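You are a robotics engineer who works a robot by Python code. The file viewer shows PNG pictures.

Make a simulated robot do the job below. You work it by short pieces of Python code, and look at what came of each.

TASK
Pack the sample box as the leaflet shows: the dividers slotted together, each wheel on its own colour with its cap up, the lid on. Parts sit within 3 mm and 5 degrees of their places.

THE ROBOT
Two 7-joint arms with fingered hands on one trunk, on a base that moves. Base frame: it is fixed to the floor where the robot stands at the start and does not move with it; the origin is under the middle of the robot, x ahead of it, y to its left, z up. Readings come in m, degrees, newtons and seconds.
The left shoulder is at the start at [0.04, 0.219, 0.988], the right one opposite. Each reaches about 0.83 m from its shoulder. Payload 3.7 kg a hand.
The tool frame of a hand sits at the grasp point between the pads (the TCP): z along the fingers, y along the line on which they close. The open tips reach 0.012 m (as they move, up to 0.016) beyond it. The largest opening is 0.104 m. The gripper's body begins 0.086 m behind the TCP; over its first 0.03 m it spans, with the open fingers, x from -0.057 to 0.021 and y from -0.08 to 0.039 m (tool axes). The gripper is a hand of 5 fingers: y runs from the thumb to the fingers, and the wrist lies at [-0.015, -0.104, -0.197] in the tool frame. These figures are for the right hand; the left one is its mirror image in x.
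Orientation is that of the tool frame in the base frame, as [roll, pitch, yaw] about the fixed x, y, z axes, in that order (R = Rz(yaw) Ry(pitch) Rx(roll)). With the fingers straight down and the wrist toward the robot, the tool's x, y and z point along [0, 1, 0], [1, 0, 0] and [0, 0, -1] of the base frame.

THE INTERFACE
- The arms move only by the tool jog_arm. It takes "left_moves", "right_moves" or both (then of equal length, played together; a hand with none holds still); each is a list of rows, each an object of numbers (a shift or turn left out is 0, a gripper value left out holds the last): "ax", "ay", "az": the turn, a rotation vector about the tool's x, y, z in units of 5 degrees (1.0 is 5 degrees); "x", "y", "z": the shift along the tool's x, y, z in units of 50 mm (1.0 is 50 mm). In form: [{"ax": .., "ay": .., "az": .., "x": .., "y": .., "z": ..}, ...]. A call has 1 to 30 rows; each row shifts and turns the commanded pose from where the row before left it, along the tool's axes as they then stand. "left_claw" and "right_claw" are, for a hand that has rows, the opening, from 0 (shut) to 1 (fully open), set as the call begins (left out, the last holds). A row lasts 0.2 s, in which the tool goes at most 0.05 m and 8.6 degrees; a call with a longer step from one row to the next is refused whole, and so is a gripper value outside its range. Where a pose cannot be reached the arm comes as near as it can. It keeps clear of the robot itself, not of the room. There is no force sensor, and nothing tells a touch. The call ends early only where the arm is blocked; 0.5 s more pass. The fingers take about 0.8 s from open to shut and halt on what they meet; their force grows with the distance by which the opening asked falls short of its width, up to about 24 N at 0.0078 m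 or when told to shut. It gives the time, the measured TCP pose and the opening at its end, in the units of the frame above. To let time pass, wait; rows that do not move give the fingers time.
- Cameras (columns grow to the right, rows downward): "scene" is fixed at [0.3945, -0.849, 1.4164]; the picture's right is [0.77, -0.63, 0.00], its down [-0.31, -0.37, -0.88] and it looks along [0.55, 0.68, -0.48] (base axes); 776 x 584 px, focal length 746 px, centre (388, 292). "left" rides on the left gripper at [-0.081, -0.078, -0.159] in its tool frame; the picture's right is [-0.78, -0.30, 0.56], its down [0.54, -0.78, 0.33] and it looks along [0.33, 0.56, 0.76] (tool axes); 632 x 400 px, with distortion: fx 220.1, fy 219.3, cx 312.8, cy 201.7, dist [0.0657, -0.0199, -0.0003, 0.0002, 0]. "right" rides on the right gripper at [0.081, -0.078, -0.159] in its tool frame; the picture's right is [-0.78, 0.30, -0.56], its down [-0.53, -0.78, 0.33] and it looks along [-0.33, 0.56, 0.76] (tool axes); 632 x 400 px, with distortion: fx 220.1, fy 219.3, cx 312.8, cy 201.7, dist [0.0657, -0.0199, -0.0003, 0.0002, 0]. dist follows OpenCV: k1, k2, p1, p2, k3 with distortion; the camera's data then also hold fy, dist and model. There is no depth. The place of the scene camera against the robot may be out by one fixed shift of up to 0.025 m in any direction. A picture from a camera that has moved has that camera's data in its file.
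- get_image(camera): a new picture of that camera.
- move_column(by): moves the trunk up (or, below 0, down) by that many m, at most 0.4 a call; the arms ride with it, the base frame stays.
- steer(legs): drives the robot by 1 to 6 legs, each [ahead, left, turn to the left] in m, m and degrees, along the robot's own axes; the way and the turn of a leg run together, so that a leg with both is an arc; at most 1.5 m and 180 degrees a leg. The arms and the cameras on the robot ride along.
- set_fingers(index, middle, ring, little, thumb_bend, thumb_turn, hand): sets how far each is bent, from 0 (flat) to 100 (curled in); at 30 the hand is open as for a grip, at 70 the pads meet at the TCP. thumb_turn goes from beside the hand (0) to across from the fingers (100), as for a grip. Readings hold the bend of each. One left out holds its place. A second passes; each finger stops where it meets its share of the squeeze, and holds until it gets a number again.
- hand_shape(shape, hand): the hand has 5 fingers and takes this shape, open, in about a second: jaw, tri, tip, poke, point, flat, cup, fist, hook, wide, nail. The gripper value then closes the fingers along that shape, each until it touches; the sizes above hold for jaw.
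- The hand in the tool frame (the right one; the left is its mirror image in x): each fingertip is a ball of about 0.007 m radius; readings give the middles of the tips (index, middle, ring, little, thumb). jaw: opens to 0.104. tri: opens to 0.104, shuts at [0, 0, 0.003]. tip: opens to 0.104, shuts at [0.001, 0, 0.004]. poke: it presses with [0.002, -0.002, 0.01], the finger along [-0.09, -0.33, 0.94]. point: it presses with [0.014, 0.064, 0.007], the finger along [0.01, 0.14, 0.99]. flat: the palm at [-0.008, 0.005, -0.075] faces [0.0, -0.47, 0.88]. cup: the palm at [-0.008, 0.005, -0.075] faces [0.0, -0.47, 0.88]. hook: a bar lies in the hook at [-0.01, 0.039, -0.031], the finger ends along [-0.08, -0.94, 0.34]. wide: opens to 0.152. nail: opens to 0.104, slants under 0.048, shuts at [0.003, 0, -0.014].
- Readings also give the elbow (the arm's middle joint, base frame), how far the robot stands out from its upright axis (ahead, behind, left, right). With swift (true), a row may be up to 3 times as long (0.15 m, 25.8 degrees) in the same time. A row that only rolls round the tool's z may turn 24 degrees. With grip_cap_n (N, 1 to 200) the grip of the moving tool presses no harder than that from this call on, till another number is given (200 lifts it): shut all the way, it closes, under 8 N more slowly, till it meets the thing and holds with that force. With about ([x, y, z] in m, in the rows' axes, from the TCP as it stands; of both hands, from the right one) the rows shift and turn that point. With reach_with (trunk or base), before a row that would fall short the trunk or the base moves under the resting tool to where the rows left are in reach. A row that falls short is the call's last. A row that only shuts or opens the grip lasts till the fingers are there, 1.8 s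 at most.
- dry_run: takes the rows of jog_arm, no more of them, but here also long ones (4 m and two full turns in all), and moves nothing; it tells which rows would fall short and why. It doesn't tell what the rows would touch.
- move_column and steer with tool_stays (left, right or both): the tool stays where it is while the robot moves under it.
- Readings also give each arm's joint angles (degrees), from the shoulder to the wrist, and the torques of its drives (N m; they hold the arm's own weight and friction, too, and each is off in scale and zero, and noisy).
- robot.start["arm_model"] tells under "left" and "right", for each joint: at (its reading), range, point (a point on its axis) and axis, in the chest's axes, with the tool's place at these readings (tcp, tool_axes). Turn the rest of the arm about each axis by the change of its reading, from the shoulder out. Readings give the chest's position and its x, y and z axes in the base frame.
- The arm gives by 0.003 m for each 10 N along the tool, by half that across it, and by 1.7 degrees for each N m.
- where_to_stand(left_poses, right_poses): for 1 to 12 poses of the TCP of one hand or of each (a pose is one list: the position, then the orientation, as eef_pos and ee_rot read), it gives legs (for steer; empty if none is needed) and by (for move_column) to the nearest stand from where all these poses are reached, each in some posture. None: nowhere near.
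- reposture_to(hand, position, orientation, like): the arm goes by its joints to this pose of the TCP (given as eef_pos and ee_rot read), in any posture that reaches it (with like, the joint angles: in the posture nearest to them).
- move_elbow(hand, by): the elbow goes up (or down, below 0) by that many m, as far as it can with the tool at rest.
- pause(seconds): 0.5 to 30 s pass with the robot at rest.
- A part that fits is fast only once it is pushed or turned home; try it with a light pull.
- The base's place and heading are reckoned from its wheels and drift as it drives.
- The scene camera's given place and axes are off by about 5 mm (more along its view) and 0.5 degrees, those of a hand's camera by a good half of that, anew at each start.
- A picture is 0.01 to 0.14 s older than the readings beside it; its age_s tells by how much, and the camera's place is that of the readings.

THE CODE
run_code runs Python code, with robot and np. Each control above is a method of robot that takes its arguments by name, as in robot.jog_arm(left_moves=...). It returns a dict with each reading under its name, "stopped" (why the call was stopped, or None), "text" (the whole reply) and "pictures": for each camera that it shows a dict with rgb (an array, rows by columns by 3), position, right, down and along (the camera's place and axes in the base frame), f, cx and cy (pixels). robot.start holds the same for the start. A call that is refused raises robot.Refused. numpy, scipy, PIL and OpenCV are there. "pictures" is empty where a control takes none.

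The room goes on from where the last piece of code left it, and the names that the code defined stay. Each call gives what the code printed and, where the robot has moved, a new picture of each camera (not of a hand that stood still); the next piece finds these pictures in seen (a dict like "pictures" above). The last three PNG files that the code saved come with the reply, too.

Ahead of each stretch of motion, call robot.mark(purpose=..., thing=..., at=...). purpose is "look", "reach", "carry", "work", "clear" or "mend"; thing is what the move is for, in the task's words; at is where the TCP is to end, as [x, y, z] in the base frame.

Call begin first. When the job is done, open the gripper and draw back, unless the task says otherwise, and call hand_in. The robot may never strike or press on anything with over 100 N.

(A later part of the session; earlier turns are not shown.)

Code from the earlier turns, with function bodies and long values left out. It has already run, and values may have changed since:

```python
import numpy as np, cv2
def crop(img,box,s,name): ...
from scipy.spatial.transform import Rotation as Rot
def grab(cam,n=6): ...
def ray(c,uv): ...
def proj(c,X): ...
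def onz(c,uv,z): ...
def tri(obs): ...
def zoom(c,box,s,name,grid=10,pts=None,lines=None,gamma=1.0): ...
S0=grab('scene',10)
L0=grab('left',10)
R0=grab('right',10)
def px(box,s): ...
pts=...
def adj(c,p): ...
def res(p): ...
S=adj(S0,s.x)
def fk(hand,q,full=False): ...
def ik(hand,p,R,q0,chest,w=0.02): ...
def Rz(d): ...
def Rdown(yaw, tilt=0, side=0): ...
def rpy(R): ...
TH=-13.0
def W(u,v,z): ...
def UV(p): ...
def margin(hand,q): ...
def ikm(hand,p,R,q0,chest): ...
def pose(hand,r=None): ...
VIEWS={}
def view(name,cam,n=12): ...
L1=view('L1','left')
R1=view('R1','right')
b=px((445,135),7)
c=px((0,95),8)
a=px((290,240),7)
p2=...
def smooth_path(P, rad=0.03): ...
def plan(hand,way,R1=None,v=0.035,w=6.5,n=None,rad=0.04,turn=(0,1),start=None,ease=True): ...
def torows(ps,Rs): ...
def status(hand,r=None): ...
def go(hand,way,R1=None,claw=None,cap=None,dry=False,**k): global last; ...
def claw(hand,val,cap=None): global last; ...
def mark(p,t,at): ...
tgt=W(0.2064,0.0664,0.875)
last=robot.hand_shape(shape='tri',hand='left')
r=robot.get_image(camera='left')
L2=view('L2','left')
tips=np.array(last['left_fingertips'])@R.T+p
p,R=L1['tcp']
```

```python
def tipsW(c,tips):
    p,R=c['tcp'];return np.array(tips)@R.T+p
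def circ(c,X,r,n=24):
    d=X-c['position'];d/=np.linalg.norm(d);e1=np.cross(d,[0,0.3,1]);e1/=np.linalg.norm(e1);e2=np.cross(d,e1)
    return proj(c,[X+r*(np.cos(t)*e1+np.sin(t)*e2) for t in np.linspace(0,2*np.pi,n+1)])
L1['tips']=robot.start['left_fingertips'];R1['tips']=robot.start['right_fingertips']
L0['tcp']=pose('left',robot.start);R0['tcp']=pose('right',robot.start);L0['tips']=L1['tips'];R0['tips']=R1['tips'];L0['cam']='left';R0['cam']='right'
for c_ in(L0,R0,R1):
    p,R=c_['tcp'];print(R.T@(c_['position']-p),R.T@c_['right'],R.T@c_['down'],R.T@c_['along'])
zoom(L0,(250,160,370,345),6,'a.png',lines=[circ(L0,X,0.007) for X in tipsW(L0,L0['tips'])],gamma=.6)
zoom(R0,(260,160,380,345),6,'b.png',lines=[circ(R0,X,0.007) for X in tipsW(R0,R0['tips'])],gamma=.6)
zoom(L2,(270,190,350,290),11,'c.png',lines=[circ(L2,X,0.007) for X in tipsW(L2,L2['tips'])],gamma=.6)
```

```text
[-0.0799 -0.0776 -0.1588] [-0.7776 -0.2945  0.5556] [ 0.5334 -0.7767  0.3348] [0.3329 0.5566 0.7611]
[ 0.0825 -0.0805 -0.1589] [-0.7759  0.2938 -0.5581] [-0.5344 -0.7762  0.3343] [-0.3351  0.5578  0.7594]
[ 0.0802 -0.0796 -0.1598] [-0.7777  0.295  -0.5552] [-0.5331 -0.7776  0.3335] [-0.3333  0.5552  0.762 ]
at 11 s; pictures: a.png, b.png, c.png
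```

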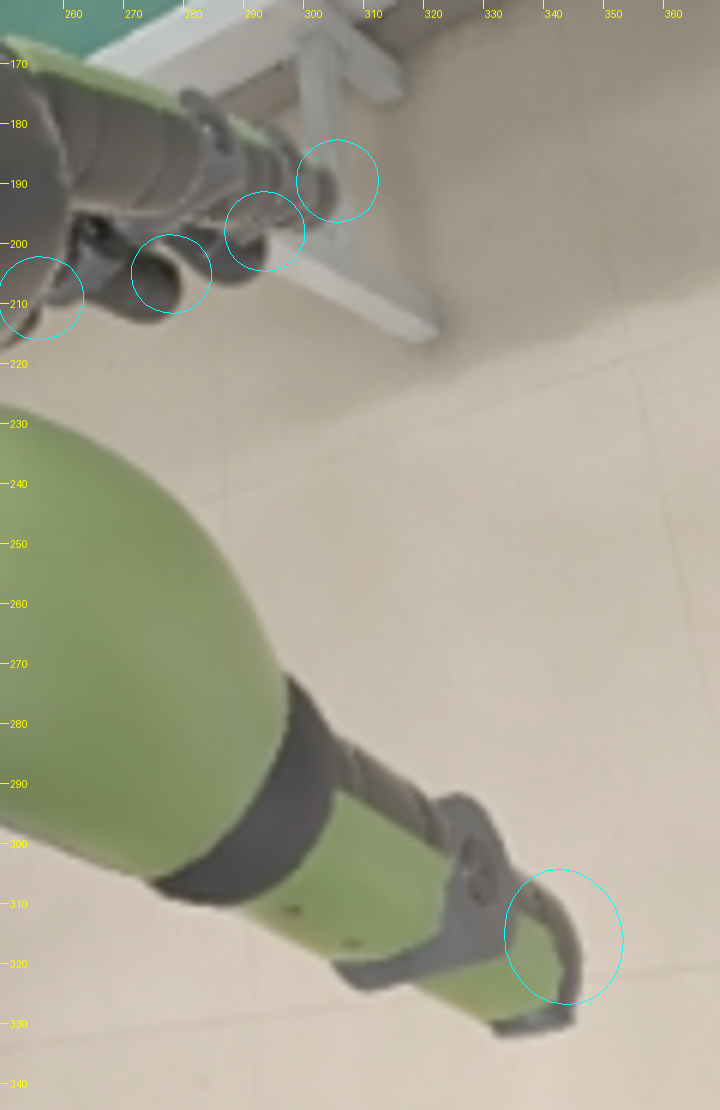

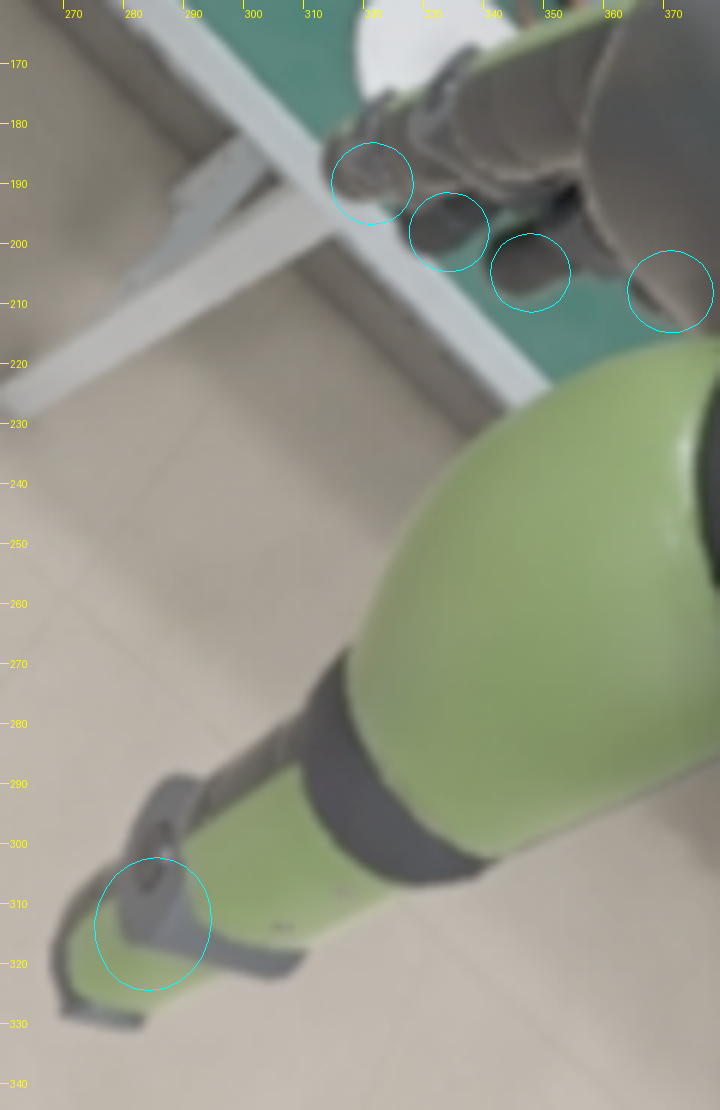

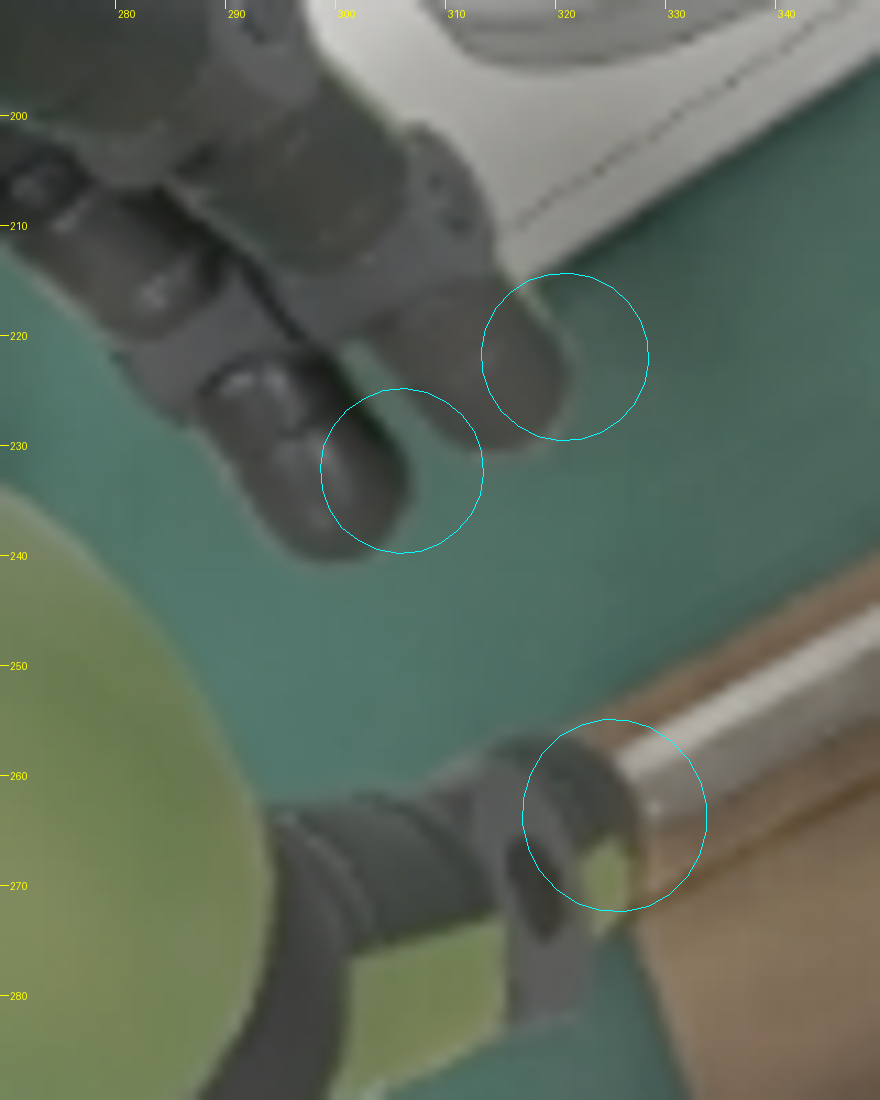

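```python
from scipy.ndimage import map_coordinates
def camR(c): 
    M=np.stack([c['right'],c['down'],c['along']],1);U,_,Vt=np.linalg.svd(M);return U@Vt
def rv2R(v): return cv2.Rodrigues(np.asarray(v,float))[0]
VIEWS.update(L0=L0,R0=R0,S0=S0);S0['cam']='scene'
# nominal mounts (camera in tool frame): mean of the readings
def nominal(hand):
    vs=[c for c in VIEWS.values() if c['cam']==hand]
    t=np.mean([c['tcp'][1].T@(c['position']-c['tcp'][0]) for c in vs],0)
    Rm=Rot.from_matrix([c['tcp'][1].T@camR(c) for c in vs]).mean().as_matrix();return t,Rm
NOM={'left':(np.array([-0.0808,-0.0783,-0.1594]),nominal('left')[1]),'right':(np.array([0.0808,-0.0783,-0.1594]),nominal('right')[1])}
def toolnom(c):
    if 'tn' not in c:
        t,Rm=NOM[c['cam']];Ra=camR(c)@Rm.T;pa=c['position']-Ra@t;pb,Rb=c['tcp']
        Rr=Rot.from_matrix([Ra,Rb]).mean().as_matrix();c['tn']=(((c['position']-Rr@t)+pb)/2,Rr)
    return c['tn']
PAR={};PRI={}
def par(name,val,sig,mean=None):
    PAR[name]=np.array(val,float).reshape(-1).copy();PRI[name]=(PAR[name].copy() if mean is None else np.array(mean,float).reshape(-1),np.array(sig,float)*np.ones(len(PAR[name])))
par('m_left',np.zeros(6),[.0035]*3+[.006]*3);par('m_right',np.zeros(6),[.0035]*3+[.006]*3);par('m_scene',np.zeros(6),[.015]*3+[.009]*3)
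par('odo',np.zeros(6),[.01,.01,.001,.002,.003,.01])
def posekey(n): return 'v_'+VIEWS[n].get('same',n)
def toolof(n,P=None):
    P=P or PAR;c=VIEWS[n];k=posekey(n)
    if k not in PAR: par(k,np.zeros(6),[.0005]*3+[.0015]*3)
    d=P[k] if k in P else PAR[k];p,R=toolnom(VIEWS[k[2:]]);p=p+d[:3];R=rv2R(d[3:])@R
    if n in('L0','R0'):
        o=P['odo'];Ro=rv2R(o[3:]);p=Ro@p+o[:3];R=Ro@R
    return p,R
def camof(n,P=None):
    P=P or PAR;c=VIEWS[n];q={k:c[k] for k in('f','cx','cy','fy','dist','rgb') if k in c};m=P['m_'+c['cam']]
    if c['cam']=='scene':
        Rc=camR(c);pos=c['position']+m[:3];Rc=Rc@rv2R(m[3:])
    else:
        p,R=toolof(n,P);t,Rm=NOM[c['cam']];pos=p+R@(t+m[:3]);Rc=R@Rm@rv2R(m[3:])
    q.update(position=pos,right=Rc[:,0],down=Rc[:,1],along=Rc[:,2]);return q
def normpts(n,uv):
    c=dict(VIEWS[n]);c.update(right=np.eye(3)[0],down=np.eye(3)[1],along=np.eye(3)[2]);d=ray(c,uv);return d/d[:,2:]
# observations: ('p',view,fn,uv,sigma) or ('e',view,fn,normalised points,sigma); fn(P,view)->3D point or segment
OBS={}
def resid(P,obs):
    cams={};out=[]
    for o in obs:
        if o[0]=='x': out.append(np.atleast_1d(o[2](P)));continue
        n=o[1]
        if n not in cams: cams[n]=camof(n,P)
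        c=cams[n];G=o[2](P,n)
        if o[0]=='p': out.append(((proj(c,G)-o[3])/o[4]).ravel())
        else:
            Rc=np.stack([c['right'],c['down'],c['along']],1);A=(G-c['position'])@Rc
            if A.ndim==2: l=np.cross(A[0],A[1]);out.append(o[3]@l/np.hypot(l[0],l[1])*c['f']/o[4])
            else: l=np.cross(A[:,0],A[:,1]);out.append((o[3]*l).sum(1)/np.hypot(l[:,0],l[:,1])*c['f']/o[4])
    return out
class Track(dict):
    def __init__(s,*a): super().__init__(*a);s.used=set()
    def __getitem__(s,k): s.used.add(k);return super().__getitem__(k)
def solve(keys=None,free=None,it=6,verbose=True,fixed=()):
    keys=list(OBS) if keys is None else keys;obs=[OBS[k] for k in keys]
    for o in obs:
        if o[0]!='x' and VIEWS[o[1]]['cam']!='scene': toolof(o[1])
    dep=[]
    for o in obs:
        T=Track(PAR);resid(T,[o]);dep.append(T.used)
    names=[k for k in PAR if any(k in d for d in dep) and (free is None or k in free) and k not in fixed]
    off=np.cumsum([0]+[len(PAR[k]) for k in names]);N=off[-1]
    for _ in range(it):
        r0=resid(PAR,obs);ro=np.cumsum([0]+[len(x) for x in r0]);J=np.zeros((ro[-1],N))
        for k,o0 in zip(names,off):
            idx=[i for i,d in enumerate(dep) if k in d];sub=[obs[i] for i in idx]
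            for j in range(len(PAR[k])):
                if PRI[k][1][j]<1e-7: continue
                Q=dict(PAR);Q[k]=PAR[k].copy();Q[k][j]+=1e-6
                for i,x in zip(idx,resid(Q,sub)): J[ro[i]:ro[i+1],o0+j]=(x-r0[i])/1e-6
        r_=np.concatenate(r0);wt=1/np.sqrt(1+(r_/1.5)**2)**(1 if _<2 else 2)
        for i,o in enumerate(obs):
            if o[0]=='e': wt[ro[i]:ro[i+1]]*=min(1,3.0/(ro[i+1]-ro[i]))
        x=np.concatenate([PAR[k] for k in names]);mu=np.concatenate([PRI[k][0] for k in names]);sg=np.concatenate([PRI[k][1] for k in names])
        H=J.T@(J*wt[:,None])+np.diag(1/sg**2);g=J.T@(wt*r_)+(x-mu)/sg**2
        dx=-np.linalg.solve(H,g)
        for k,o0 in zip(names,off): PAR[k]=PAR[k]+dx[o0:o0+len(PAR[k])]
        if np.abs(dx).max()<2e-6: break
    C=np.linalg.inv(H);global SD,COV
    SD={k:np.sqrt(np.diag(C))[o0:o0+len(PAR[k])] for k,o0 in zip(names,off)};COV=(names,off,C)
    r0=resid(PAR,obs)
    if verbose:
        by={}
        for o,x in zip(obs,r0):
            if o[0]!='x': by.setdefault(o[1],[]).append(x*o[4])
        print('rms px',{k:round(float(np.sqrt(np.mean(np.concatenate(v)**2))),2) for k,v in by.items()})
    return {k:x*(o[4] if o[0]!='x' else 1) for k,o,x in zip(keys,obs,r0)}
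def show(*ks):
    for k in ks: print(k,np.round(PAR[k]*1000,2),'+-',np.round(SD[k]*1000,2) if k in SD else '')
def addpt(name,views,sig=0.5):
    if 'p_'+name not in PAR: par('p_'+name,tri([(camof(n),uv) for n,uv in views.items()])[0],1.0)
    for n,uv in views.items(): OBS[(name,n)]=('p',n,lambda P,n,k='p_'+name:P[k],np.array(uv,float),sig)
def addtip(n,i,uv,sig=0.7):
    def f(P,n,i=i): p,R=toolof(n,P);return p+R@np.array(VIEWS[n]['tips'][i])
    OBS[('tip',n,i)]=('p',n,f,np.array(uv,float),sig)
d=px((280,195),7)
l2={'d3R':d(870,151),'d3s2':d(575,311),'d2R':d(863,522),'d2L':d(273,802),'d1R':d(1065,887),'d1L':d(374,1146),'rs1':d(548,543),'rs2':d(675,830)}
for k,(p_,q_,r_) in p2.items():
    v={'L1':q_,'R1':r_}
    if p_ is not None: v['S0']=p_
    if k in l2: v['L2']=l2[k]
    if k in pts: v['L0']=pts[k][1];v['R0']=pts[k][2]
    addpt(k,v)
for k,(p_,q_,r_) in pts.items():
    if k not in p2: addpt(k,{'S0':p_,'L0':q_,'R0':r_})
e=px((270,190),11);addtip('L2',0,e(492,374));addtip('L2',1,e(332,483));addtip('L2',4,e(556,825),1.2)
e=px((250,160),6);addtip('L0',0,e(297,197));addtip('L0',1,e(229,246));addtip('L0',2,e(143,285))
e=px((260,160),6);addtip('R0',0,e(360,165));addtip('R0',1,e(438,218));addtip('R0',2,e(524,255))
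rr=solve(it=8);show('m_left','m_right','m_scene','odo')
for k in p2: print(k,UV(PAR['p_'+k]),SD['p_'+k])
for k in rr:
    if k[0]=='tip': print(k,rr[k])
```

```text
rms px {'L1': 0.13, 'R1': 0.2, 'S0': 0.13, 'L2': 0.44, 'L0': 0.37, 'R0': 0.21}
m_left [-4.45 -0.79  1.51  3.42  3.17  2.34] +- [1.01 1.   1.52 3.38 3.16 2.49]
m_right [-3.15 -0.58  4.57  1.3   3.7   4.22] +- [1.42 1.32 1.21 3.17 3.78 2.44]
m_scene [12.06  8.2   9.95 -6.11  2.19 -0.43] +- [6.71 7.07 7.32 4.94 5.3  4.78]
odo [ 1.99  0.83 -0.04  0.27  0.01  3.02] +- [3.45 5.95 0.97 1.94 1.97 5.21]
d3L [0.2083 0.1306 0.8275] [0.0016 0.0011 0.0024]
d3R [ 0.2074 -0.0094  0.8282] [0.0015 0.0008 0.0025]
d3s1 [0.2078 0.0845 0.828 ] [0.0016 0.001  0.0024]
d3s2 [0.2077 0.0365 0.8278] [0.0015 0.0009 0.0025]
d2L [0.1673 0.106  0.8291] [0.0014 0.0011 0.0023]
d2R [0.1671 0.0153 0.8287] [0.0014 0.0008 0.0025]
d1L [0.1273 0.1064 0.829 ] [0.0013 0.0011 0.0023]
d1R [0.1271 0.0157 0.8291] [0.0012 0.0009 0.0025]
rs1 [0.1865 0.0606 0.808 ] [0.0015 0.001  0.0026]
rs2 [0.1468 0.0608 0.8073] [0.0014 0.001  0.0026]
('tip', 'L2', 0) [-0.0112 -0.2872]
('tip', 'L2', 1) [-0.1097  0.2291]
('tip', 'L2', 4) [-1.7941  0.4445]
('tip', 'L0', 0) [ 1.2392 -0.5473]
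('tip', 'L0', 1) [ 0.6912 -0.3831]
('tip', 'L0', 2) [-0.3543  0.1633]
('tip', 'R0', 0) [-0.1496  0.1695]
('tip', 'R0', 1) [ 0.0586 -0.3536]
('tip', 'R0', 2) [-0.3861  0.3699]
at 11 s; pictures: none, as the robot has not moved
```

```python
def sample_edge(c,A,B,search=2.5,pol=0,step=2.5,trim=0.1,mask=None,ming=4,chan=None,tr=None):
    # finds the image edge near the projected segment A-B; pol>0: brighter on the right of A->B (image coordinates)
    if '_f' not in c: c['_f']=c['rgb'].astype(np.float32)
    img=c['_f'];A=np.array(A);B=np.array(B);L=np.linalg.norm(np.diff(proj(c,[A,B]),axis=0))
    lo,hi=tr or(trim,1-trim)
    n=max(2,int(L*(hi-lo)/step));ts=np.linspace(lo,hi,n);out=[]
    U=proj(c,A+(B-A)*ts[:,None]);T=proj(c,A+(B-A)*(ts[:,None]+1e-3))-U;T/=np.linalg.norm(T,axis=1,keepdims=True)
    ss=np.arange(-search-1,search+1.001,0.1);al=np.linspace(-1,1,5)*min(1.2,L*(hi-lo)/4+.2)
    for u,t in zip(U,T):
        if not(3<u[0]<img.shape[1]-4 and 3<u[1]<img.shape[0]-4):continue
        if mask is not None and mask[int(round(u[1])),int(round(u[0]))]:continue
        nn=np.array([-t[1],t[0]]);G=u+ss[:,None,None]*nn+al[None,:,None]*t
        if '_s' not in c:
            from scipy.ndimage import spline_filter
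            c['_s']=[spline_filter(img[:,:,k],3) for k in range(3)]
        pr=np.stack([map_coordinates(c['_s'][k],[G[...,1],G[...,0]],order=3,prefilter=False).mean(1) for k in range(3)],1)
        dg=(pr[10:]-pr[:-10]);sm=ss[5:-5]
        if chan is not None: g=dg@np.array(chan);g=g*pol if pol else np.abs(g)
        else:
            lum=dg@np.array([.3,.59,.11]);g=lum*pol if pol else np.abs(lum)
        i=np.argmax(g)
        if i<2 or i>len(g)-3 or g[i]<ming: continue
        j0=i;j1=i
        while j0>0 and g[j0-1]>0.6*g[i]:j0-=1
        while j1<len(g)-1 and g[j1+1]>0.6*g[i]:j1+=1
        w=g[j0:j1+1]-0.6*g[i];out.append(u+nn*(w@sm[j0:j1+1]/w.sum()))
    return np.array(out).reshape(-1,2)
EP={}
def addedge(key,n,fn,sig=0.25,bright=None,dark=None,**k):
    c=camof(n);src=VIEWS[n]
    for kk in('_f','_s'):
        if kk in src:c[kk]=src[kk]
    A,B=fn(PAR,n);pol=k.pop('pol',0)
    ref=bright if bright is not None else dark
    if ref is not None:
        ua,ub,uc=proj(c,[A,B,ref]);um=proj(c,[(A+B)/2])[0];t=ub-ua;pol=np.sign(np.array([-t[1],t[0]])@(uc-um))*(1 if bright is not None else -1)
    uv=sample_edge(c,A,B,pol=pol,mask=k.pop('mask',src.get('mask')),**k)
    for kk in('_f','_s'):
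        if kk in c:src[kk]=c[kk]
    OBS.pop((key,n),None);EP.pop((key,n),None)
    if len(uv)>=1: OBS[(key,n)]=('e',n,fn,normpts(n,uv),sig);EP[(key,n)]=uv
    return len(uv)
def T6(x): return x[:3],rv2R([x[3],x[4],0])@rv2R([0,0,x[5]])
# object frames: x across the bench (u), y along it (v), z up
def frame(P,n,name):
    if name.startswith('h:'):
        p,R=toolof(n,P);x=P[name];return p+R@x[:3],R@rv2R(x[3:])@HREF[name]
    return T6(P[name])
HREF={}
def seg(name,f):
    def fn(P,n):
        p,R=frame(P,n,name);return np.array(f(P))@R.T+p
    return fn
def loc(name,n,x): p,R=frame(PAR,n,name);return np.array(x)@R.T+p
th=np.radians(TH)
for nm,(u,v) in {'d1':(0.1272,0.061),'d2':(0.1672,0.0607),'d3':(0.2078,0.0606)}.items():
    par(nm,list(W(u,v,0.8285))+[0,0,th],[.01,.01,.01,.01,.003,.02])
par('dd',[0.003,0.091,0.140,0.047,0.005,0.022],[.002,.004,.004,.002,.002,.005]) # thickness, short, long, slot pitch, slot width, height
def divedges(name,n,long,ends=(1,-1),sides=(1,-1),search=2.0,**k):
    Li=2 if long else 1;cnt=0
    secs=[(lambda P:(-P['dd'][2]/2,-P['dd'][3]/2-P['dd'][4]/2)),(lambda P:(-P['dd'][3]/2+P['dd'][4]/2,P['dd'][3]/2-P['dd'][4]/2)),(lambda P:(P['dd'][3]/2+P['dd'][4]/2,P['dd'][2]/2))] if long else [lambda P:(-P['dd'][1]/2,P['dd'][1]/2)]
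    for i,sc_ in enumerate(secs):
        y0,y1=sc_(PAR);cen=loc(name,n,[0,(y0+y1)/2,0])
        for s_ in sides:
            cnt+=addedge((name,'side',i,s_),n,seg(name,lambda P,s_=s_,sc_=sc_:[[s_*P['dd'][0]/2,y,0] for y in sc_(P)]),bright=cen,search=search,trim=0.07,**k)
        for j,s_ in((0,-1),(1,1)):
            outer=(not long) or (i==0 and j==0) or (i==2 and j==1)
            if outer and s_ not in ends: continue
            cnt+=addedge((name,'end',i,s_),n,seg(name,lambda P,j=j,sc_=sc_:[[x*P['dd'][0]/2,sc_(P)[j],0] for x in(-1,1)]),bright=cen,search=search,trim=0.4,sig=0.35,**k)
    return cnt
def polymask(n,polys):
    m=np.zeros(VIEWS[n]['rgb'].shape[:2],np.uint8)
    for p in polys: cv2.fillPoly(m,[np.array(p,np.int32)],1)
    VIEWS[n]['mask']=m
polymask('L2',[[(0,150),(325,150),(325,240),(331,262),(328,280),(300,300),(0,400)]])
for rep in range(2):
    for n in('L1','L2','R1','S0'):
        for nm in('d1','d2','d3'): divedges(nm,n,nm=='d3')
    rr=solve()
show('m_left','m_right','dd')
for nm in('d1','d2','d3'): print(nm,UV(PAR[nm][:3]),np.degrees(PAR[nm][3:]),SD[nm]*1000)
def divlines(name,n,long):
    t,Ls,Ll,pi,sw,h=PAR['dd'][:6];L=Ll if long else Ls;c=camof(n);out=[]
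    def ln(a_,b_): out.append(proj(c,loc(name,n,np.linspace(a_,b_,8))))
    for x in(-t/2,t/2):
        for z in(0,-h): ln([x,-L/2,z],[x,L/2,z])
        for y in(-L/2,L/2): ln([x,y,0],[x,y,-h])
    for y in[-L/2,L/2]+([s1*pi/2+s2*sw/2 for s1 in(-1,1) for s2 in(-1,1)] if long else []): ln([-t/2,y,0],[t/2,y,0])
    return out
def eps(n): return np.concatenate([v for k,v in EP.items() if k[1]==n and k in OBS])
zoom(L2,(300,205,450,370),8,'a.png',lines=sum([divlines(nm,'L2',nm=='d3') for nm in('d1','d2','d3')],[]),gamma=.8)
zoom(S0,(380,245,475,310),14,'b.png',lines=sum([divlines(nm,'S0',nm=='d3') for nm in('d1','d2','d3')],[]),gamma=.8)
zoom(S0,(380,245,475,310),14,'c.png',gamma=.8)
```

```text
rms px {'L1': 0.11, 'R1': 0.16, 'S0': 0.14, 'L2': 0.25, 'L0': 0.36, 'R0': 0.21}
rms px {'L1': 0.11, 'R1': 0.15, 'S0': 0.13, 'L2': 0.29, 'L0': 0.36, 'R0': 0.21}
m_left [-4.43 -1.13  1.25  4.4   3.75  2.33] +- [0.87 0.89 1.2  3.05 2.56 2.17]
m_right [-3.32 -0.83  4.63  2.8   3.66  3.22] +- [1.32 1.24 1.13 2.97 3.59 2.25]
dd [  3.3   91.32 140.89  47.91   3.67  22.  ] +- [0.06 0.32 0.48 0.25 0.21 5.  ]
d1 [0.1269 0.0608 0.8287] [  0.1827  -0.0062 -13.2644] [1.0449 0.7039 1.7508 5.1991 2.9939 3.379 ]
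d2 [0.167  0.0605 0.8285] [  0.3728  -0.0096 -13.223 ] [1.1166 0.6634 1.7425 5.3815 2.9939 3.7968]
d3 [0.2076 0.0603 0.8275] [  0.2076  -0.0126 -13.2389] [1.2057 0.6231 1.7494 4.3082 2.9916 3.0055]
at 11 s; pictures: a.png, b.png, c.png
```

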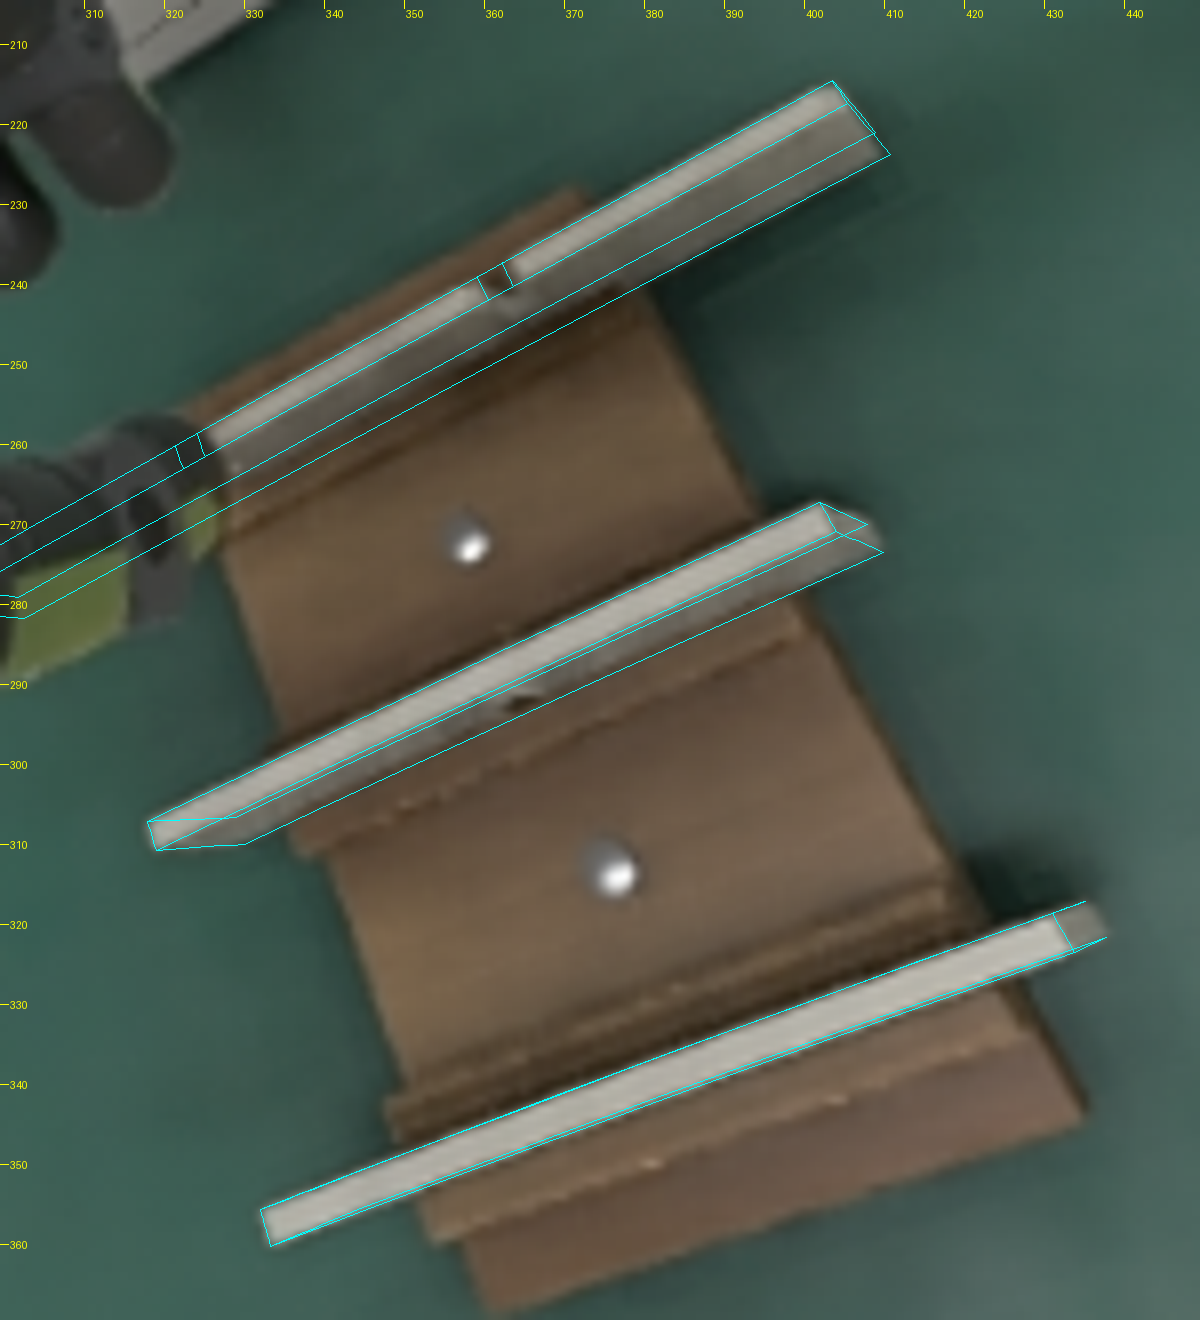

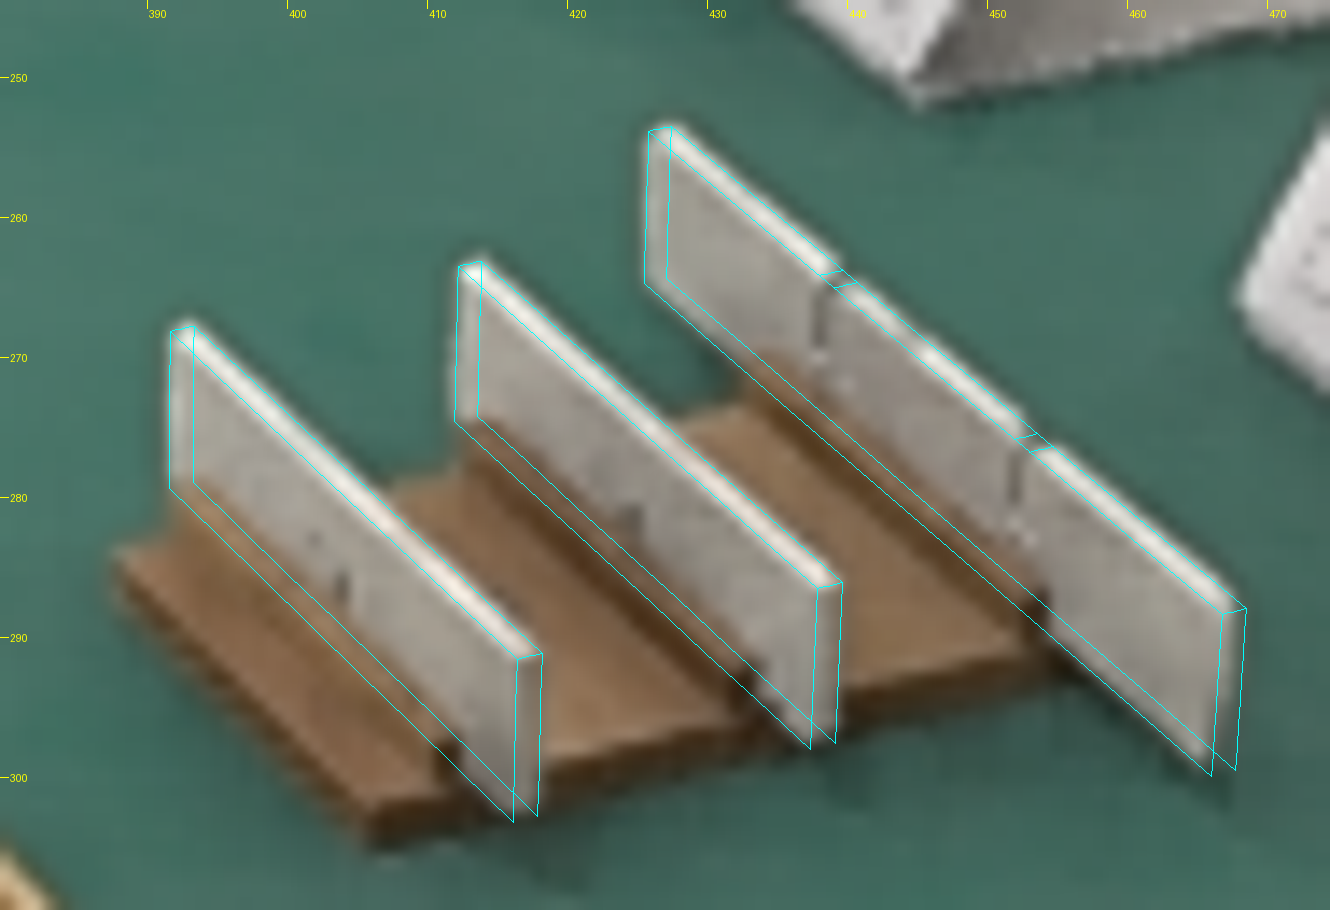

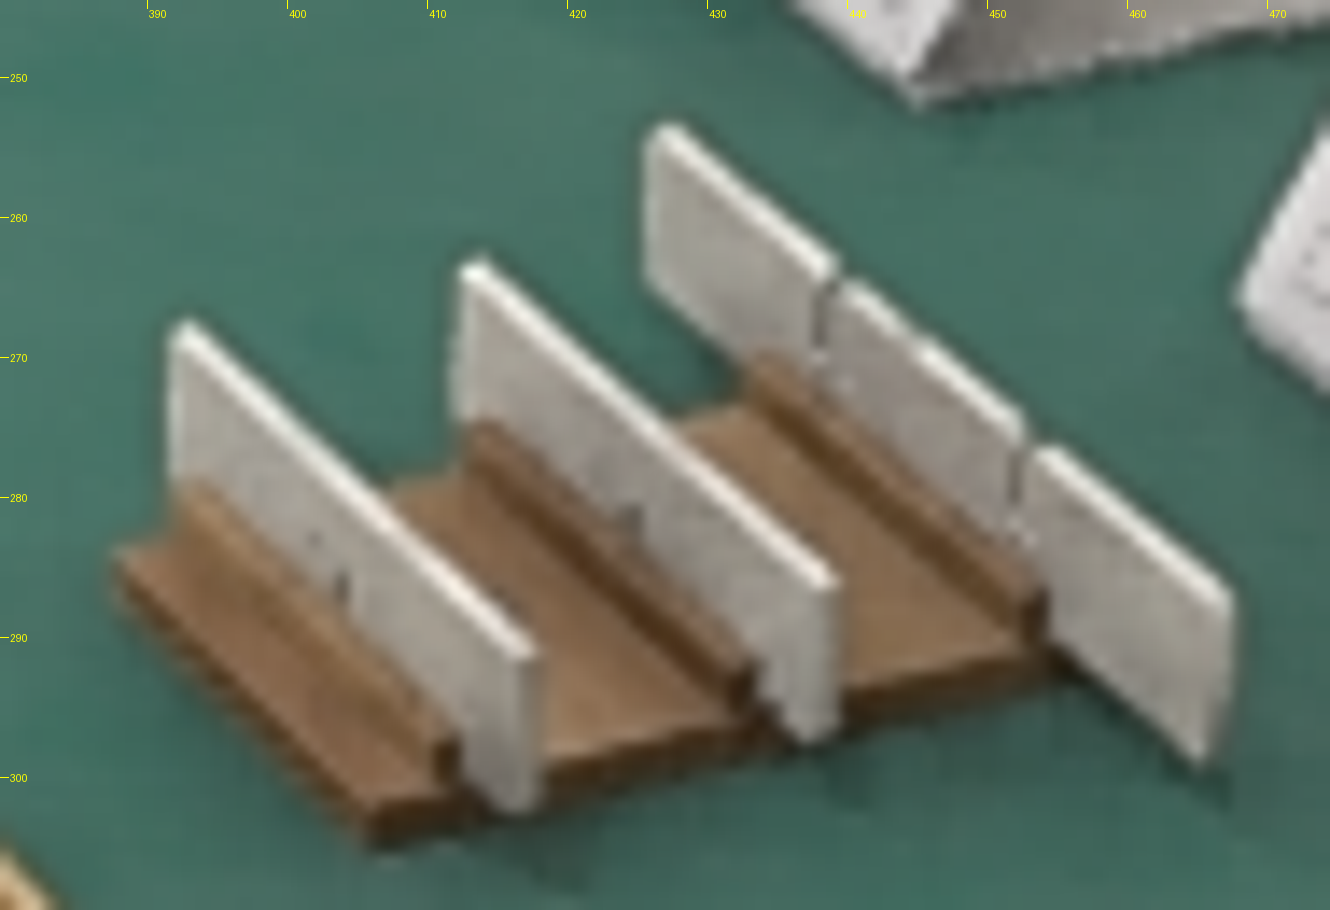

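```python
CMD={}
LOG=[]
def mv(hand,way,R1=None,start=None,**k):
    st=start or CMD[hand]
    R1=st[1] if R1 is None else R1
    r=go(hand,way,R1,start=st,**k)
    if not k.get('dry'):
        CMD[hand]=(np.array(way[-1],float),R1);LOG.append((hand,CMD[hand],r))
    return r
def hview(name,hand,n=12):
    c=view(name,hand,n);c['tips']=last[hand+'_fingertips'];c['cmd']=CMD.get(hand);c['q']=last[hand+'_joint angles'];c['gap']=last[hand+'_finger_gap']
    p,R=toolof(name)
    if c['cmd'] is not None: print('view',name,'read - cmd mm',np.round((p-c['cmd'][0])@Rz(TH)*1000,2),'deg',np.round(np.degrees(Rot.from_matrix(R@c['cmd'][1].T).as_rotvec())@Rz(TH),2))
    return c
CMD['left']=toolof('L2');print(UV(CMD['left'][0]),rpy(CMD['left'][1]))
tgt=W(0.2076,0.0603,0.8265)
mark('reach','long divider',tgt)
mv('left',[W(0.2076,0.0603,0.85),tgt],Rdown(-13.24),v=0.012)
L3=hview('L3','left')
zoom(L3,(270,180,450,370),6,'a.png',lines=sum([divlines(nm,'L3',nm=='d3') for nm in('d1','d2','d3')],[])+[circ(camof('L3'),X,0.007) for X in (np.array(L3['tips'])[[0,1,4]]@toolof('L3')[1].T+toolof('L3')[0])],gamma=.8)
```

```text
[0.2075 0.0662 0.8773] [np.float64(-179.983), np.float64(-0.016), np.float64(77.048)]
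left stopped: None t 13.1 pos [ 1.2119 -0.0166  0.8265] uv [0.2057 0.0597 0.8265] rot [-179.7, 0.0, 76.6] gap 0.0208 q [57.0, 5.6, -57.6, 69.1, 26.6, -70.6, 37.7]
  rows 7 err mm [-1.9 -0.2  0. ] rot err [ 0.07  0.29 -0.16]
view L3 read - cmd mm [-0.96 -0.26  0.03] deg [ 0.04  0.22 -0.13]
at 13 s; pictures: scene, left, a.png
```

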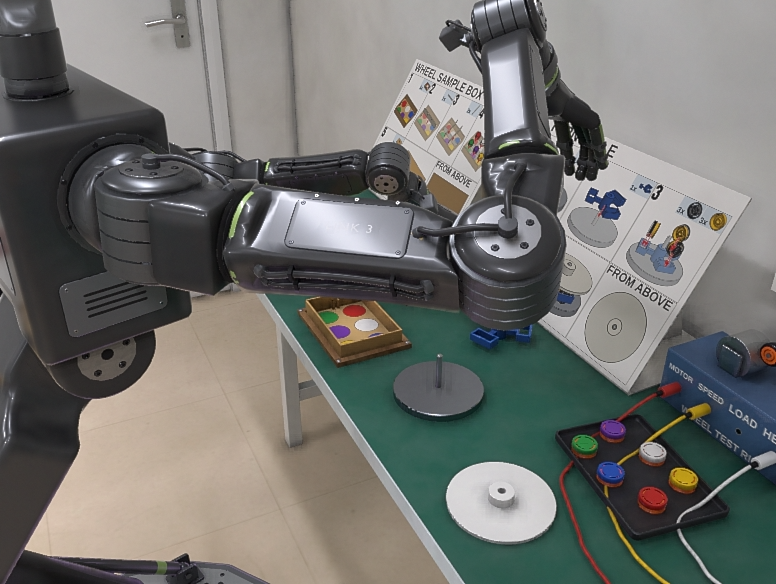

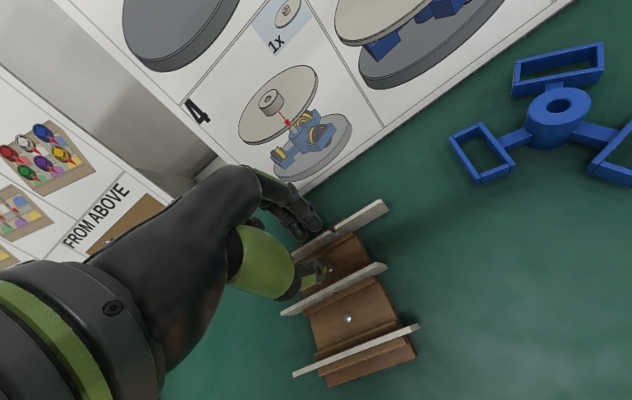

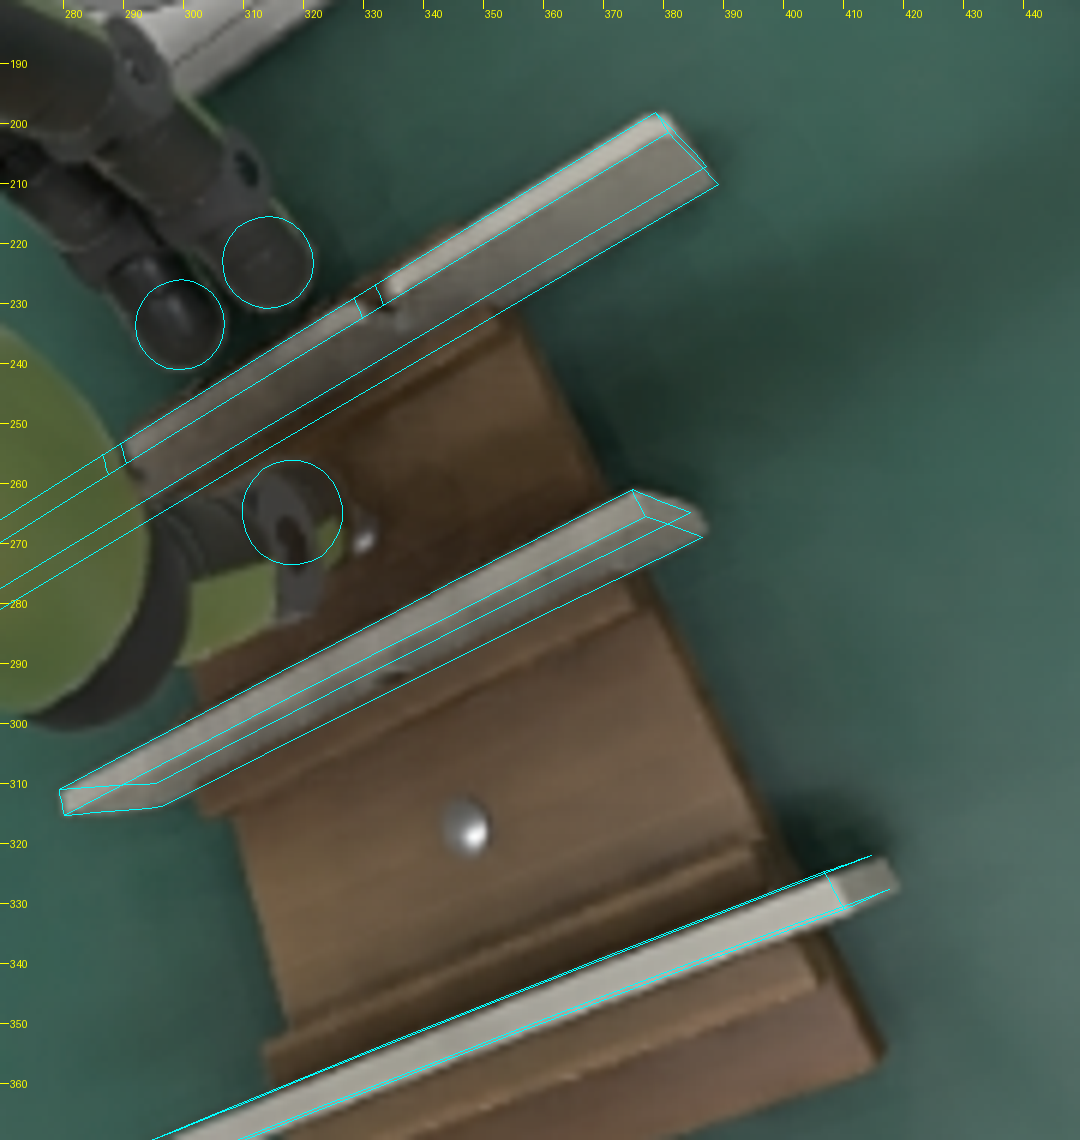

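```python
HL=[(0,262),(80,258),(200,175),(225,160),(255,163),(290,176),(310,196),(322,215),(324,232),(310,244),(300,245),(293,250),(297,260),(320,254),(330,262),(329,278),(322,286),(302,293),(290,304),(260,304),(225,292),(215,320),(170,375),(165,400),(0,400)]
polymask('L3',[HL])
def linkcmd(n1,n2,sp=0.0004,sr=0.0012):
    c1,c2=VIEWS[n1]['cmd'],VIEWS[n2]['cmd']
    def f(P):
        p1,R1_=toolof(n1,P);p2_,R2=toolof(n2,P)
        return np.r_[((p2_-c2[0])-(p1-c1[0]))/sp,cv2.Rodrigues((R2@c2[1].T)@(R1_@c1[1].T).T+0)[0].ravel()*0+small(R2@c2[1].T@(R1_@c1[1].T).T)/sr]
    OBS[('link',n1,n2)]=('x',None,f)
def small(R): return np.array([R[2,1]-R[1,2],R[0,2]-R[2,0],R[1,0]-R[0,1]])/2
L2['cmd']=toolof('L2');linkcmd('L2','L3')
for rep in range(3):
    for n in('L3','L2','L1'):
        for nm in('d1','d2','d3'): divedges(nm,n,nm=='d3')
    rr=solve()
show('m_left','dd','v_L2','v_L3')
def intool(name,n):
    p,R=toolof(n);q,Q=frame(PAR,n,name);return R.T@(q-p),R.T@Q
for nm in('d1','d2','d3'): print(nm,UV(PAR[nm][:3]),np.degrees(PAR[nm][3:]),SD[nm]*1000)
t_,Q=intool('d3','L3');print(t_*1000,Q)
for n in('L2','L3'):
    p,R=toolof(n);c=VIEWS[n];print(n,(p-c['cmd'][0])@Rz(TH)*1000,np.degrees(small(R@c['cmd'][1].T))@Rz(TH))
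```

```text
rms px {'L1': 0.11, 'R1': 0.18, 'S0': 0.14, 'L2': 0.28, 'L0': 0.36, 'R0': 0.21, 'L3': 0.16}
rms px {'L1': 0.11, 'R1': 0.18, 'S0': 0.14, 'L2': 0.28, 'L0': 0.36, 'R0': 0.21, 'L3': 0.2}
rms px {'L1': 0.11, 'R1': 0.18, 'S0': 0.14, 'L2': 0.28, 'L0': 0.36, 'R0': 0.21, 'L3': 0.2}
m_left [-3.96 -1.12  1.15  5.28  5.73  2.1 ] +- [0.78 0.84 1.15 2.81 2.18 2.03]
dd [  3.23  91.15 140.61  48.05   3.9   22.  ] +- [0.05 0.28 0.42 0.23 0.19 5.  ]
v_L2 [-0.51 -0.19  0.19  0.54  1.23  0.16] +- [0.32 0.32 0.35 1.18 1.2  1.11]
v_L3 [ 0.28  0.45 -0.28 -0.21 -1.13 -0.07] +- [0.36 0.35 0.38 1.17 1.2  1.13]
d1 [0.1267 0.0604 0.8293] [ -0.0796  -0.0015 -13.3105] [0.9413 0.6575 1.5117 4.6599 2.9935 2.9521]
d2 [0.1667 0.06   0.8293] [  0.3242  -0.0092 -13.2194] [0.9999 0.6196 1.495  5.0474 2.9934 3.3464]
d3 [0.2073 0.0598 0.8283] [  0.061   -0.0121 -13.2648] [1.0719 0.5791 1.488  4.1554 2.9903 2.9721]
[-0.7853  0.45   -2.0503] [[ 0.002   1.     -0.0004]
 [ 1.     -0.002  -0.0026]
 [-0.0026 -0.0004 -1.    ]]
L2 [-0.1449 -0.3619  0.3124] [0.0027 0.0654 0.0004]
L3 [-0.7863  0.2445 -0.2474] [ 0.0423  0.1508 -0.137 ]
at 13 s; pictures: none, as the robot has not moved
```

```python
mark('reach','long divider',CMD['left'][0])
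claw('left',0.0,cap=12)
L4=hview('L4','left')
def tiplines(n,idx=(0,1,4)):
    p,R=toolof(n);return [circ(camof(n),X,0.007) for X in (np.array(VIEWS[n]['tips'])[list(idx)]@R.T+p)]
zoom(L4,(270,180,420,330),8,'a.png',lines=sum([divlines(nm,'L4',nm=='d3') for nm in('d2','d3')],[])+tiplines('L4'),gamma=.8)
```

```text
left stopped: None t 14.4 pos [ 1.2134 -0.0169  0.8261] uv [0.2073 0.0598 0.8261] rot [-179.8, 0.0, 76.6] gap 0.0004 q [57.0, 5.6, -57.6, 69.0, 26.5, -70.5, 37.8]
  tips [[-0.009, 0.0073, 0.0035], [0.0082, 0.0081, 0.0031], [0.0254, -0.0069, -0.0574], [0.0361, -0.0082, -0.0637], [-0.0001, -0.0073, 0.002]] [69.0, 69.0, 96.0, 98.0, 71.0, 100.0]
view L4 read - cmd mm [-0.28 -0.24  0.15] deg [ 0.09  0.17 -0.11]
at 14 s; pictures: scene, left, a.png
```

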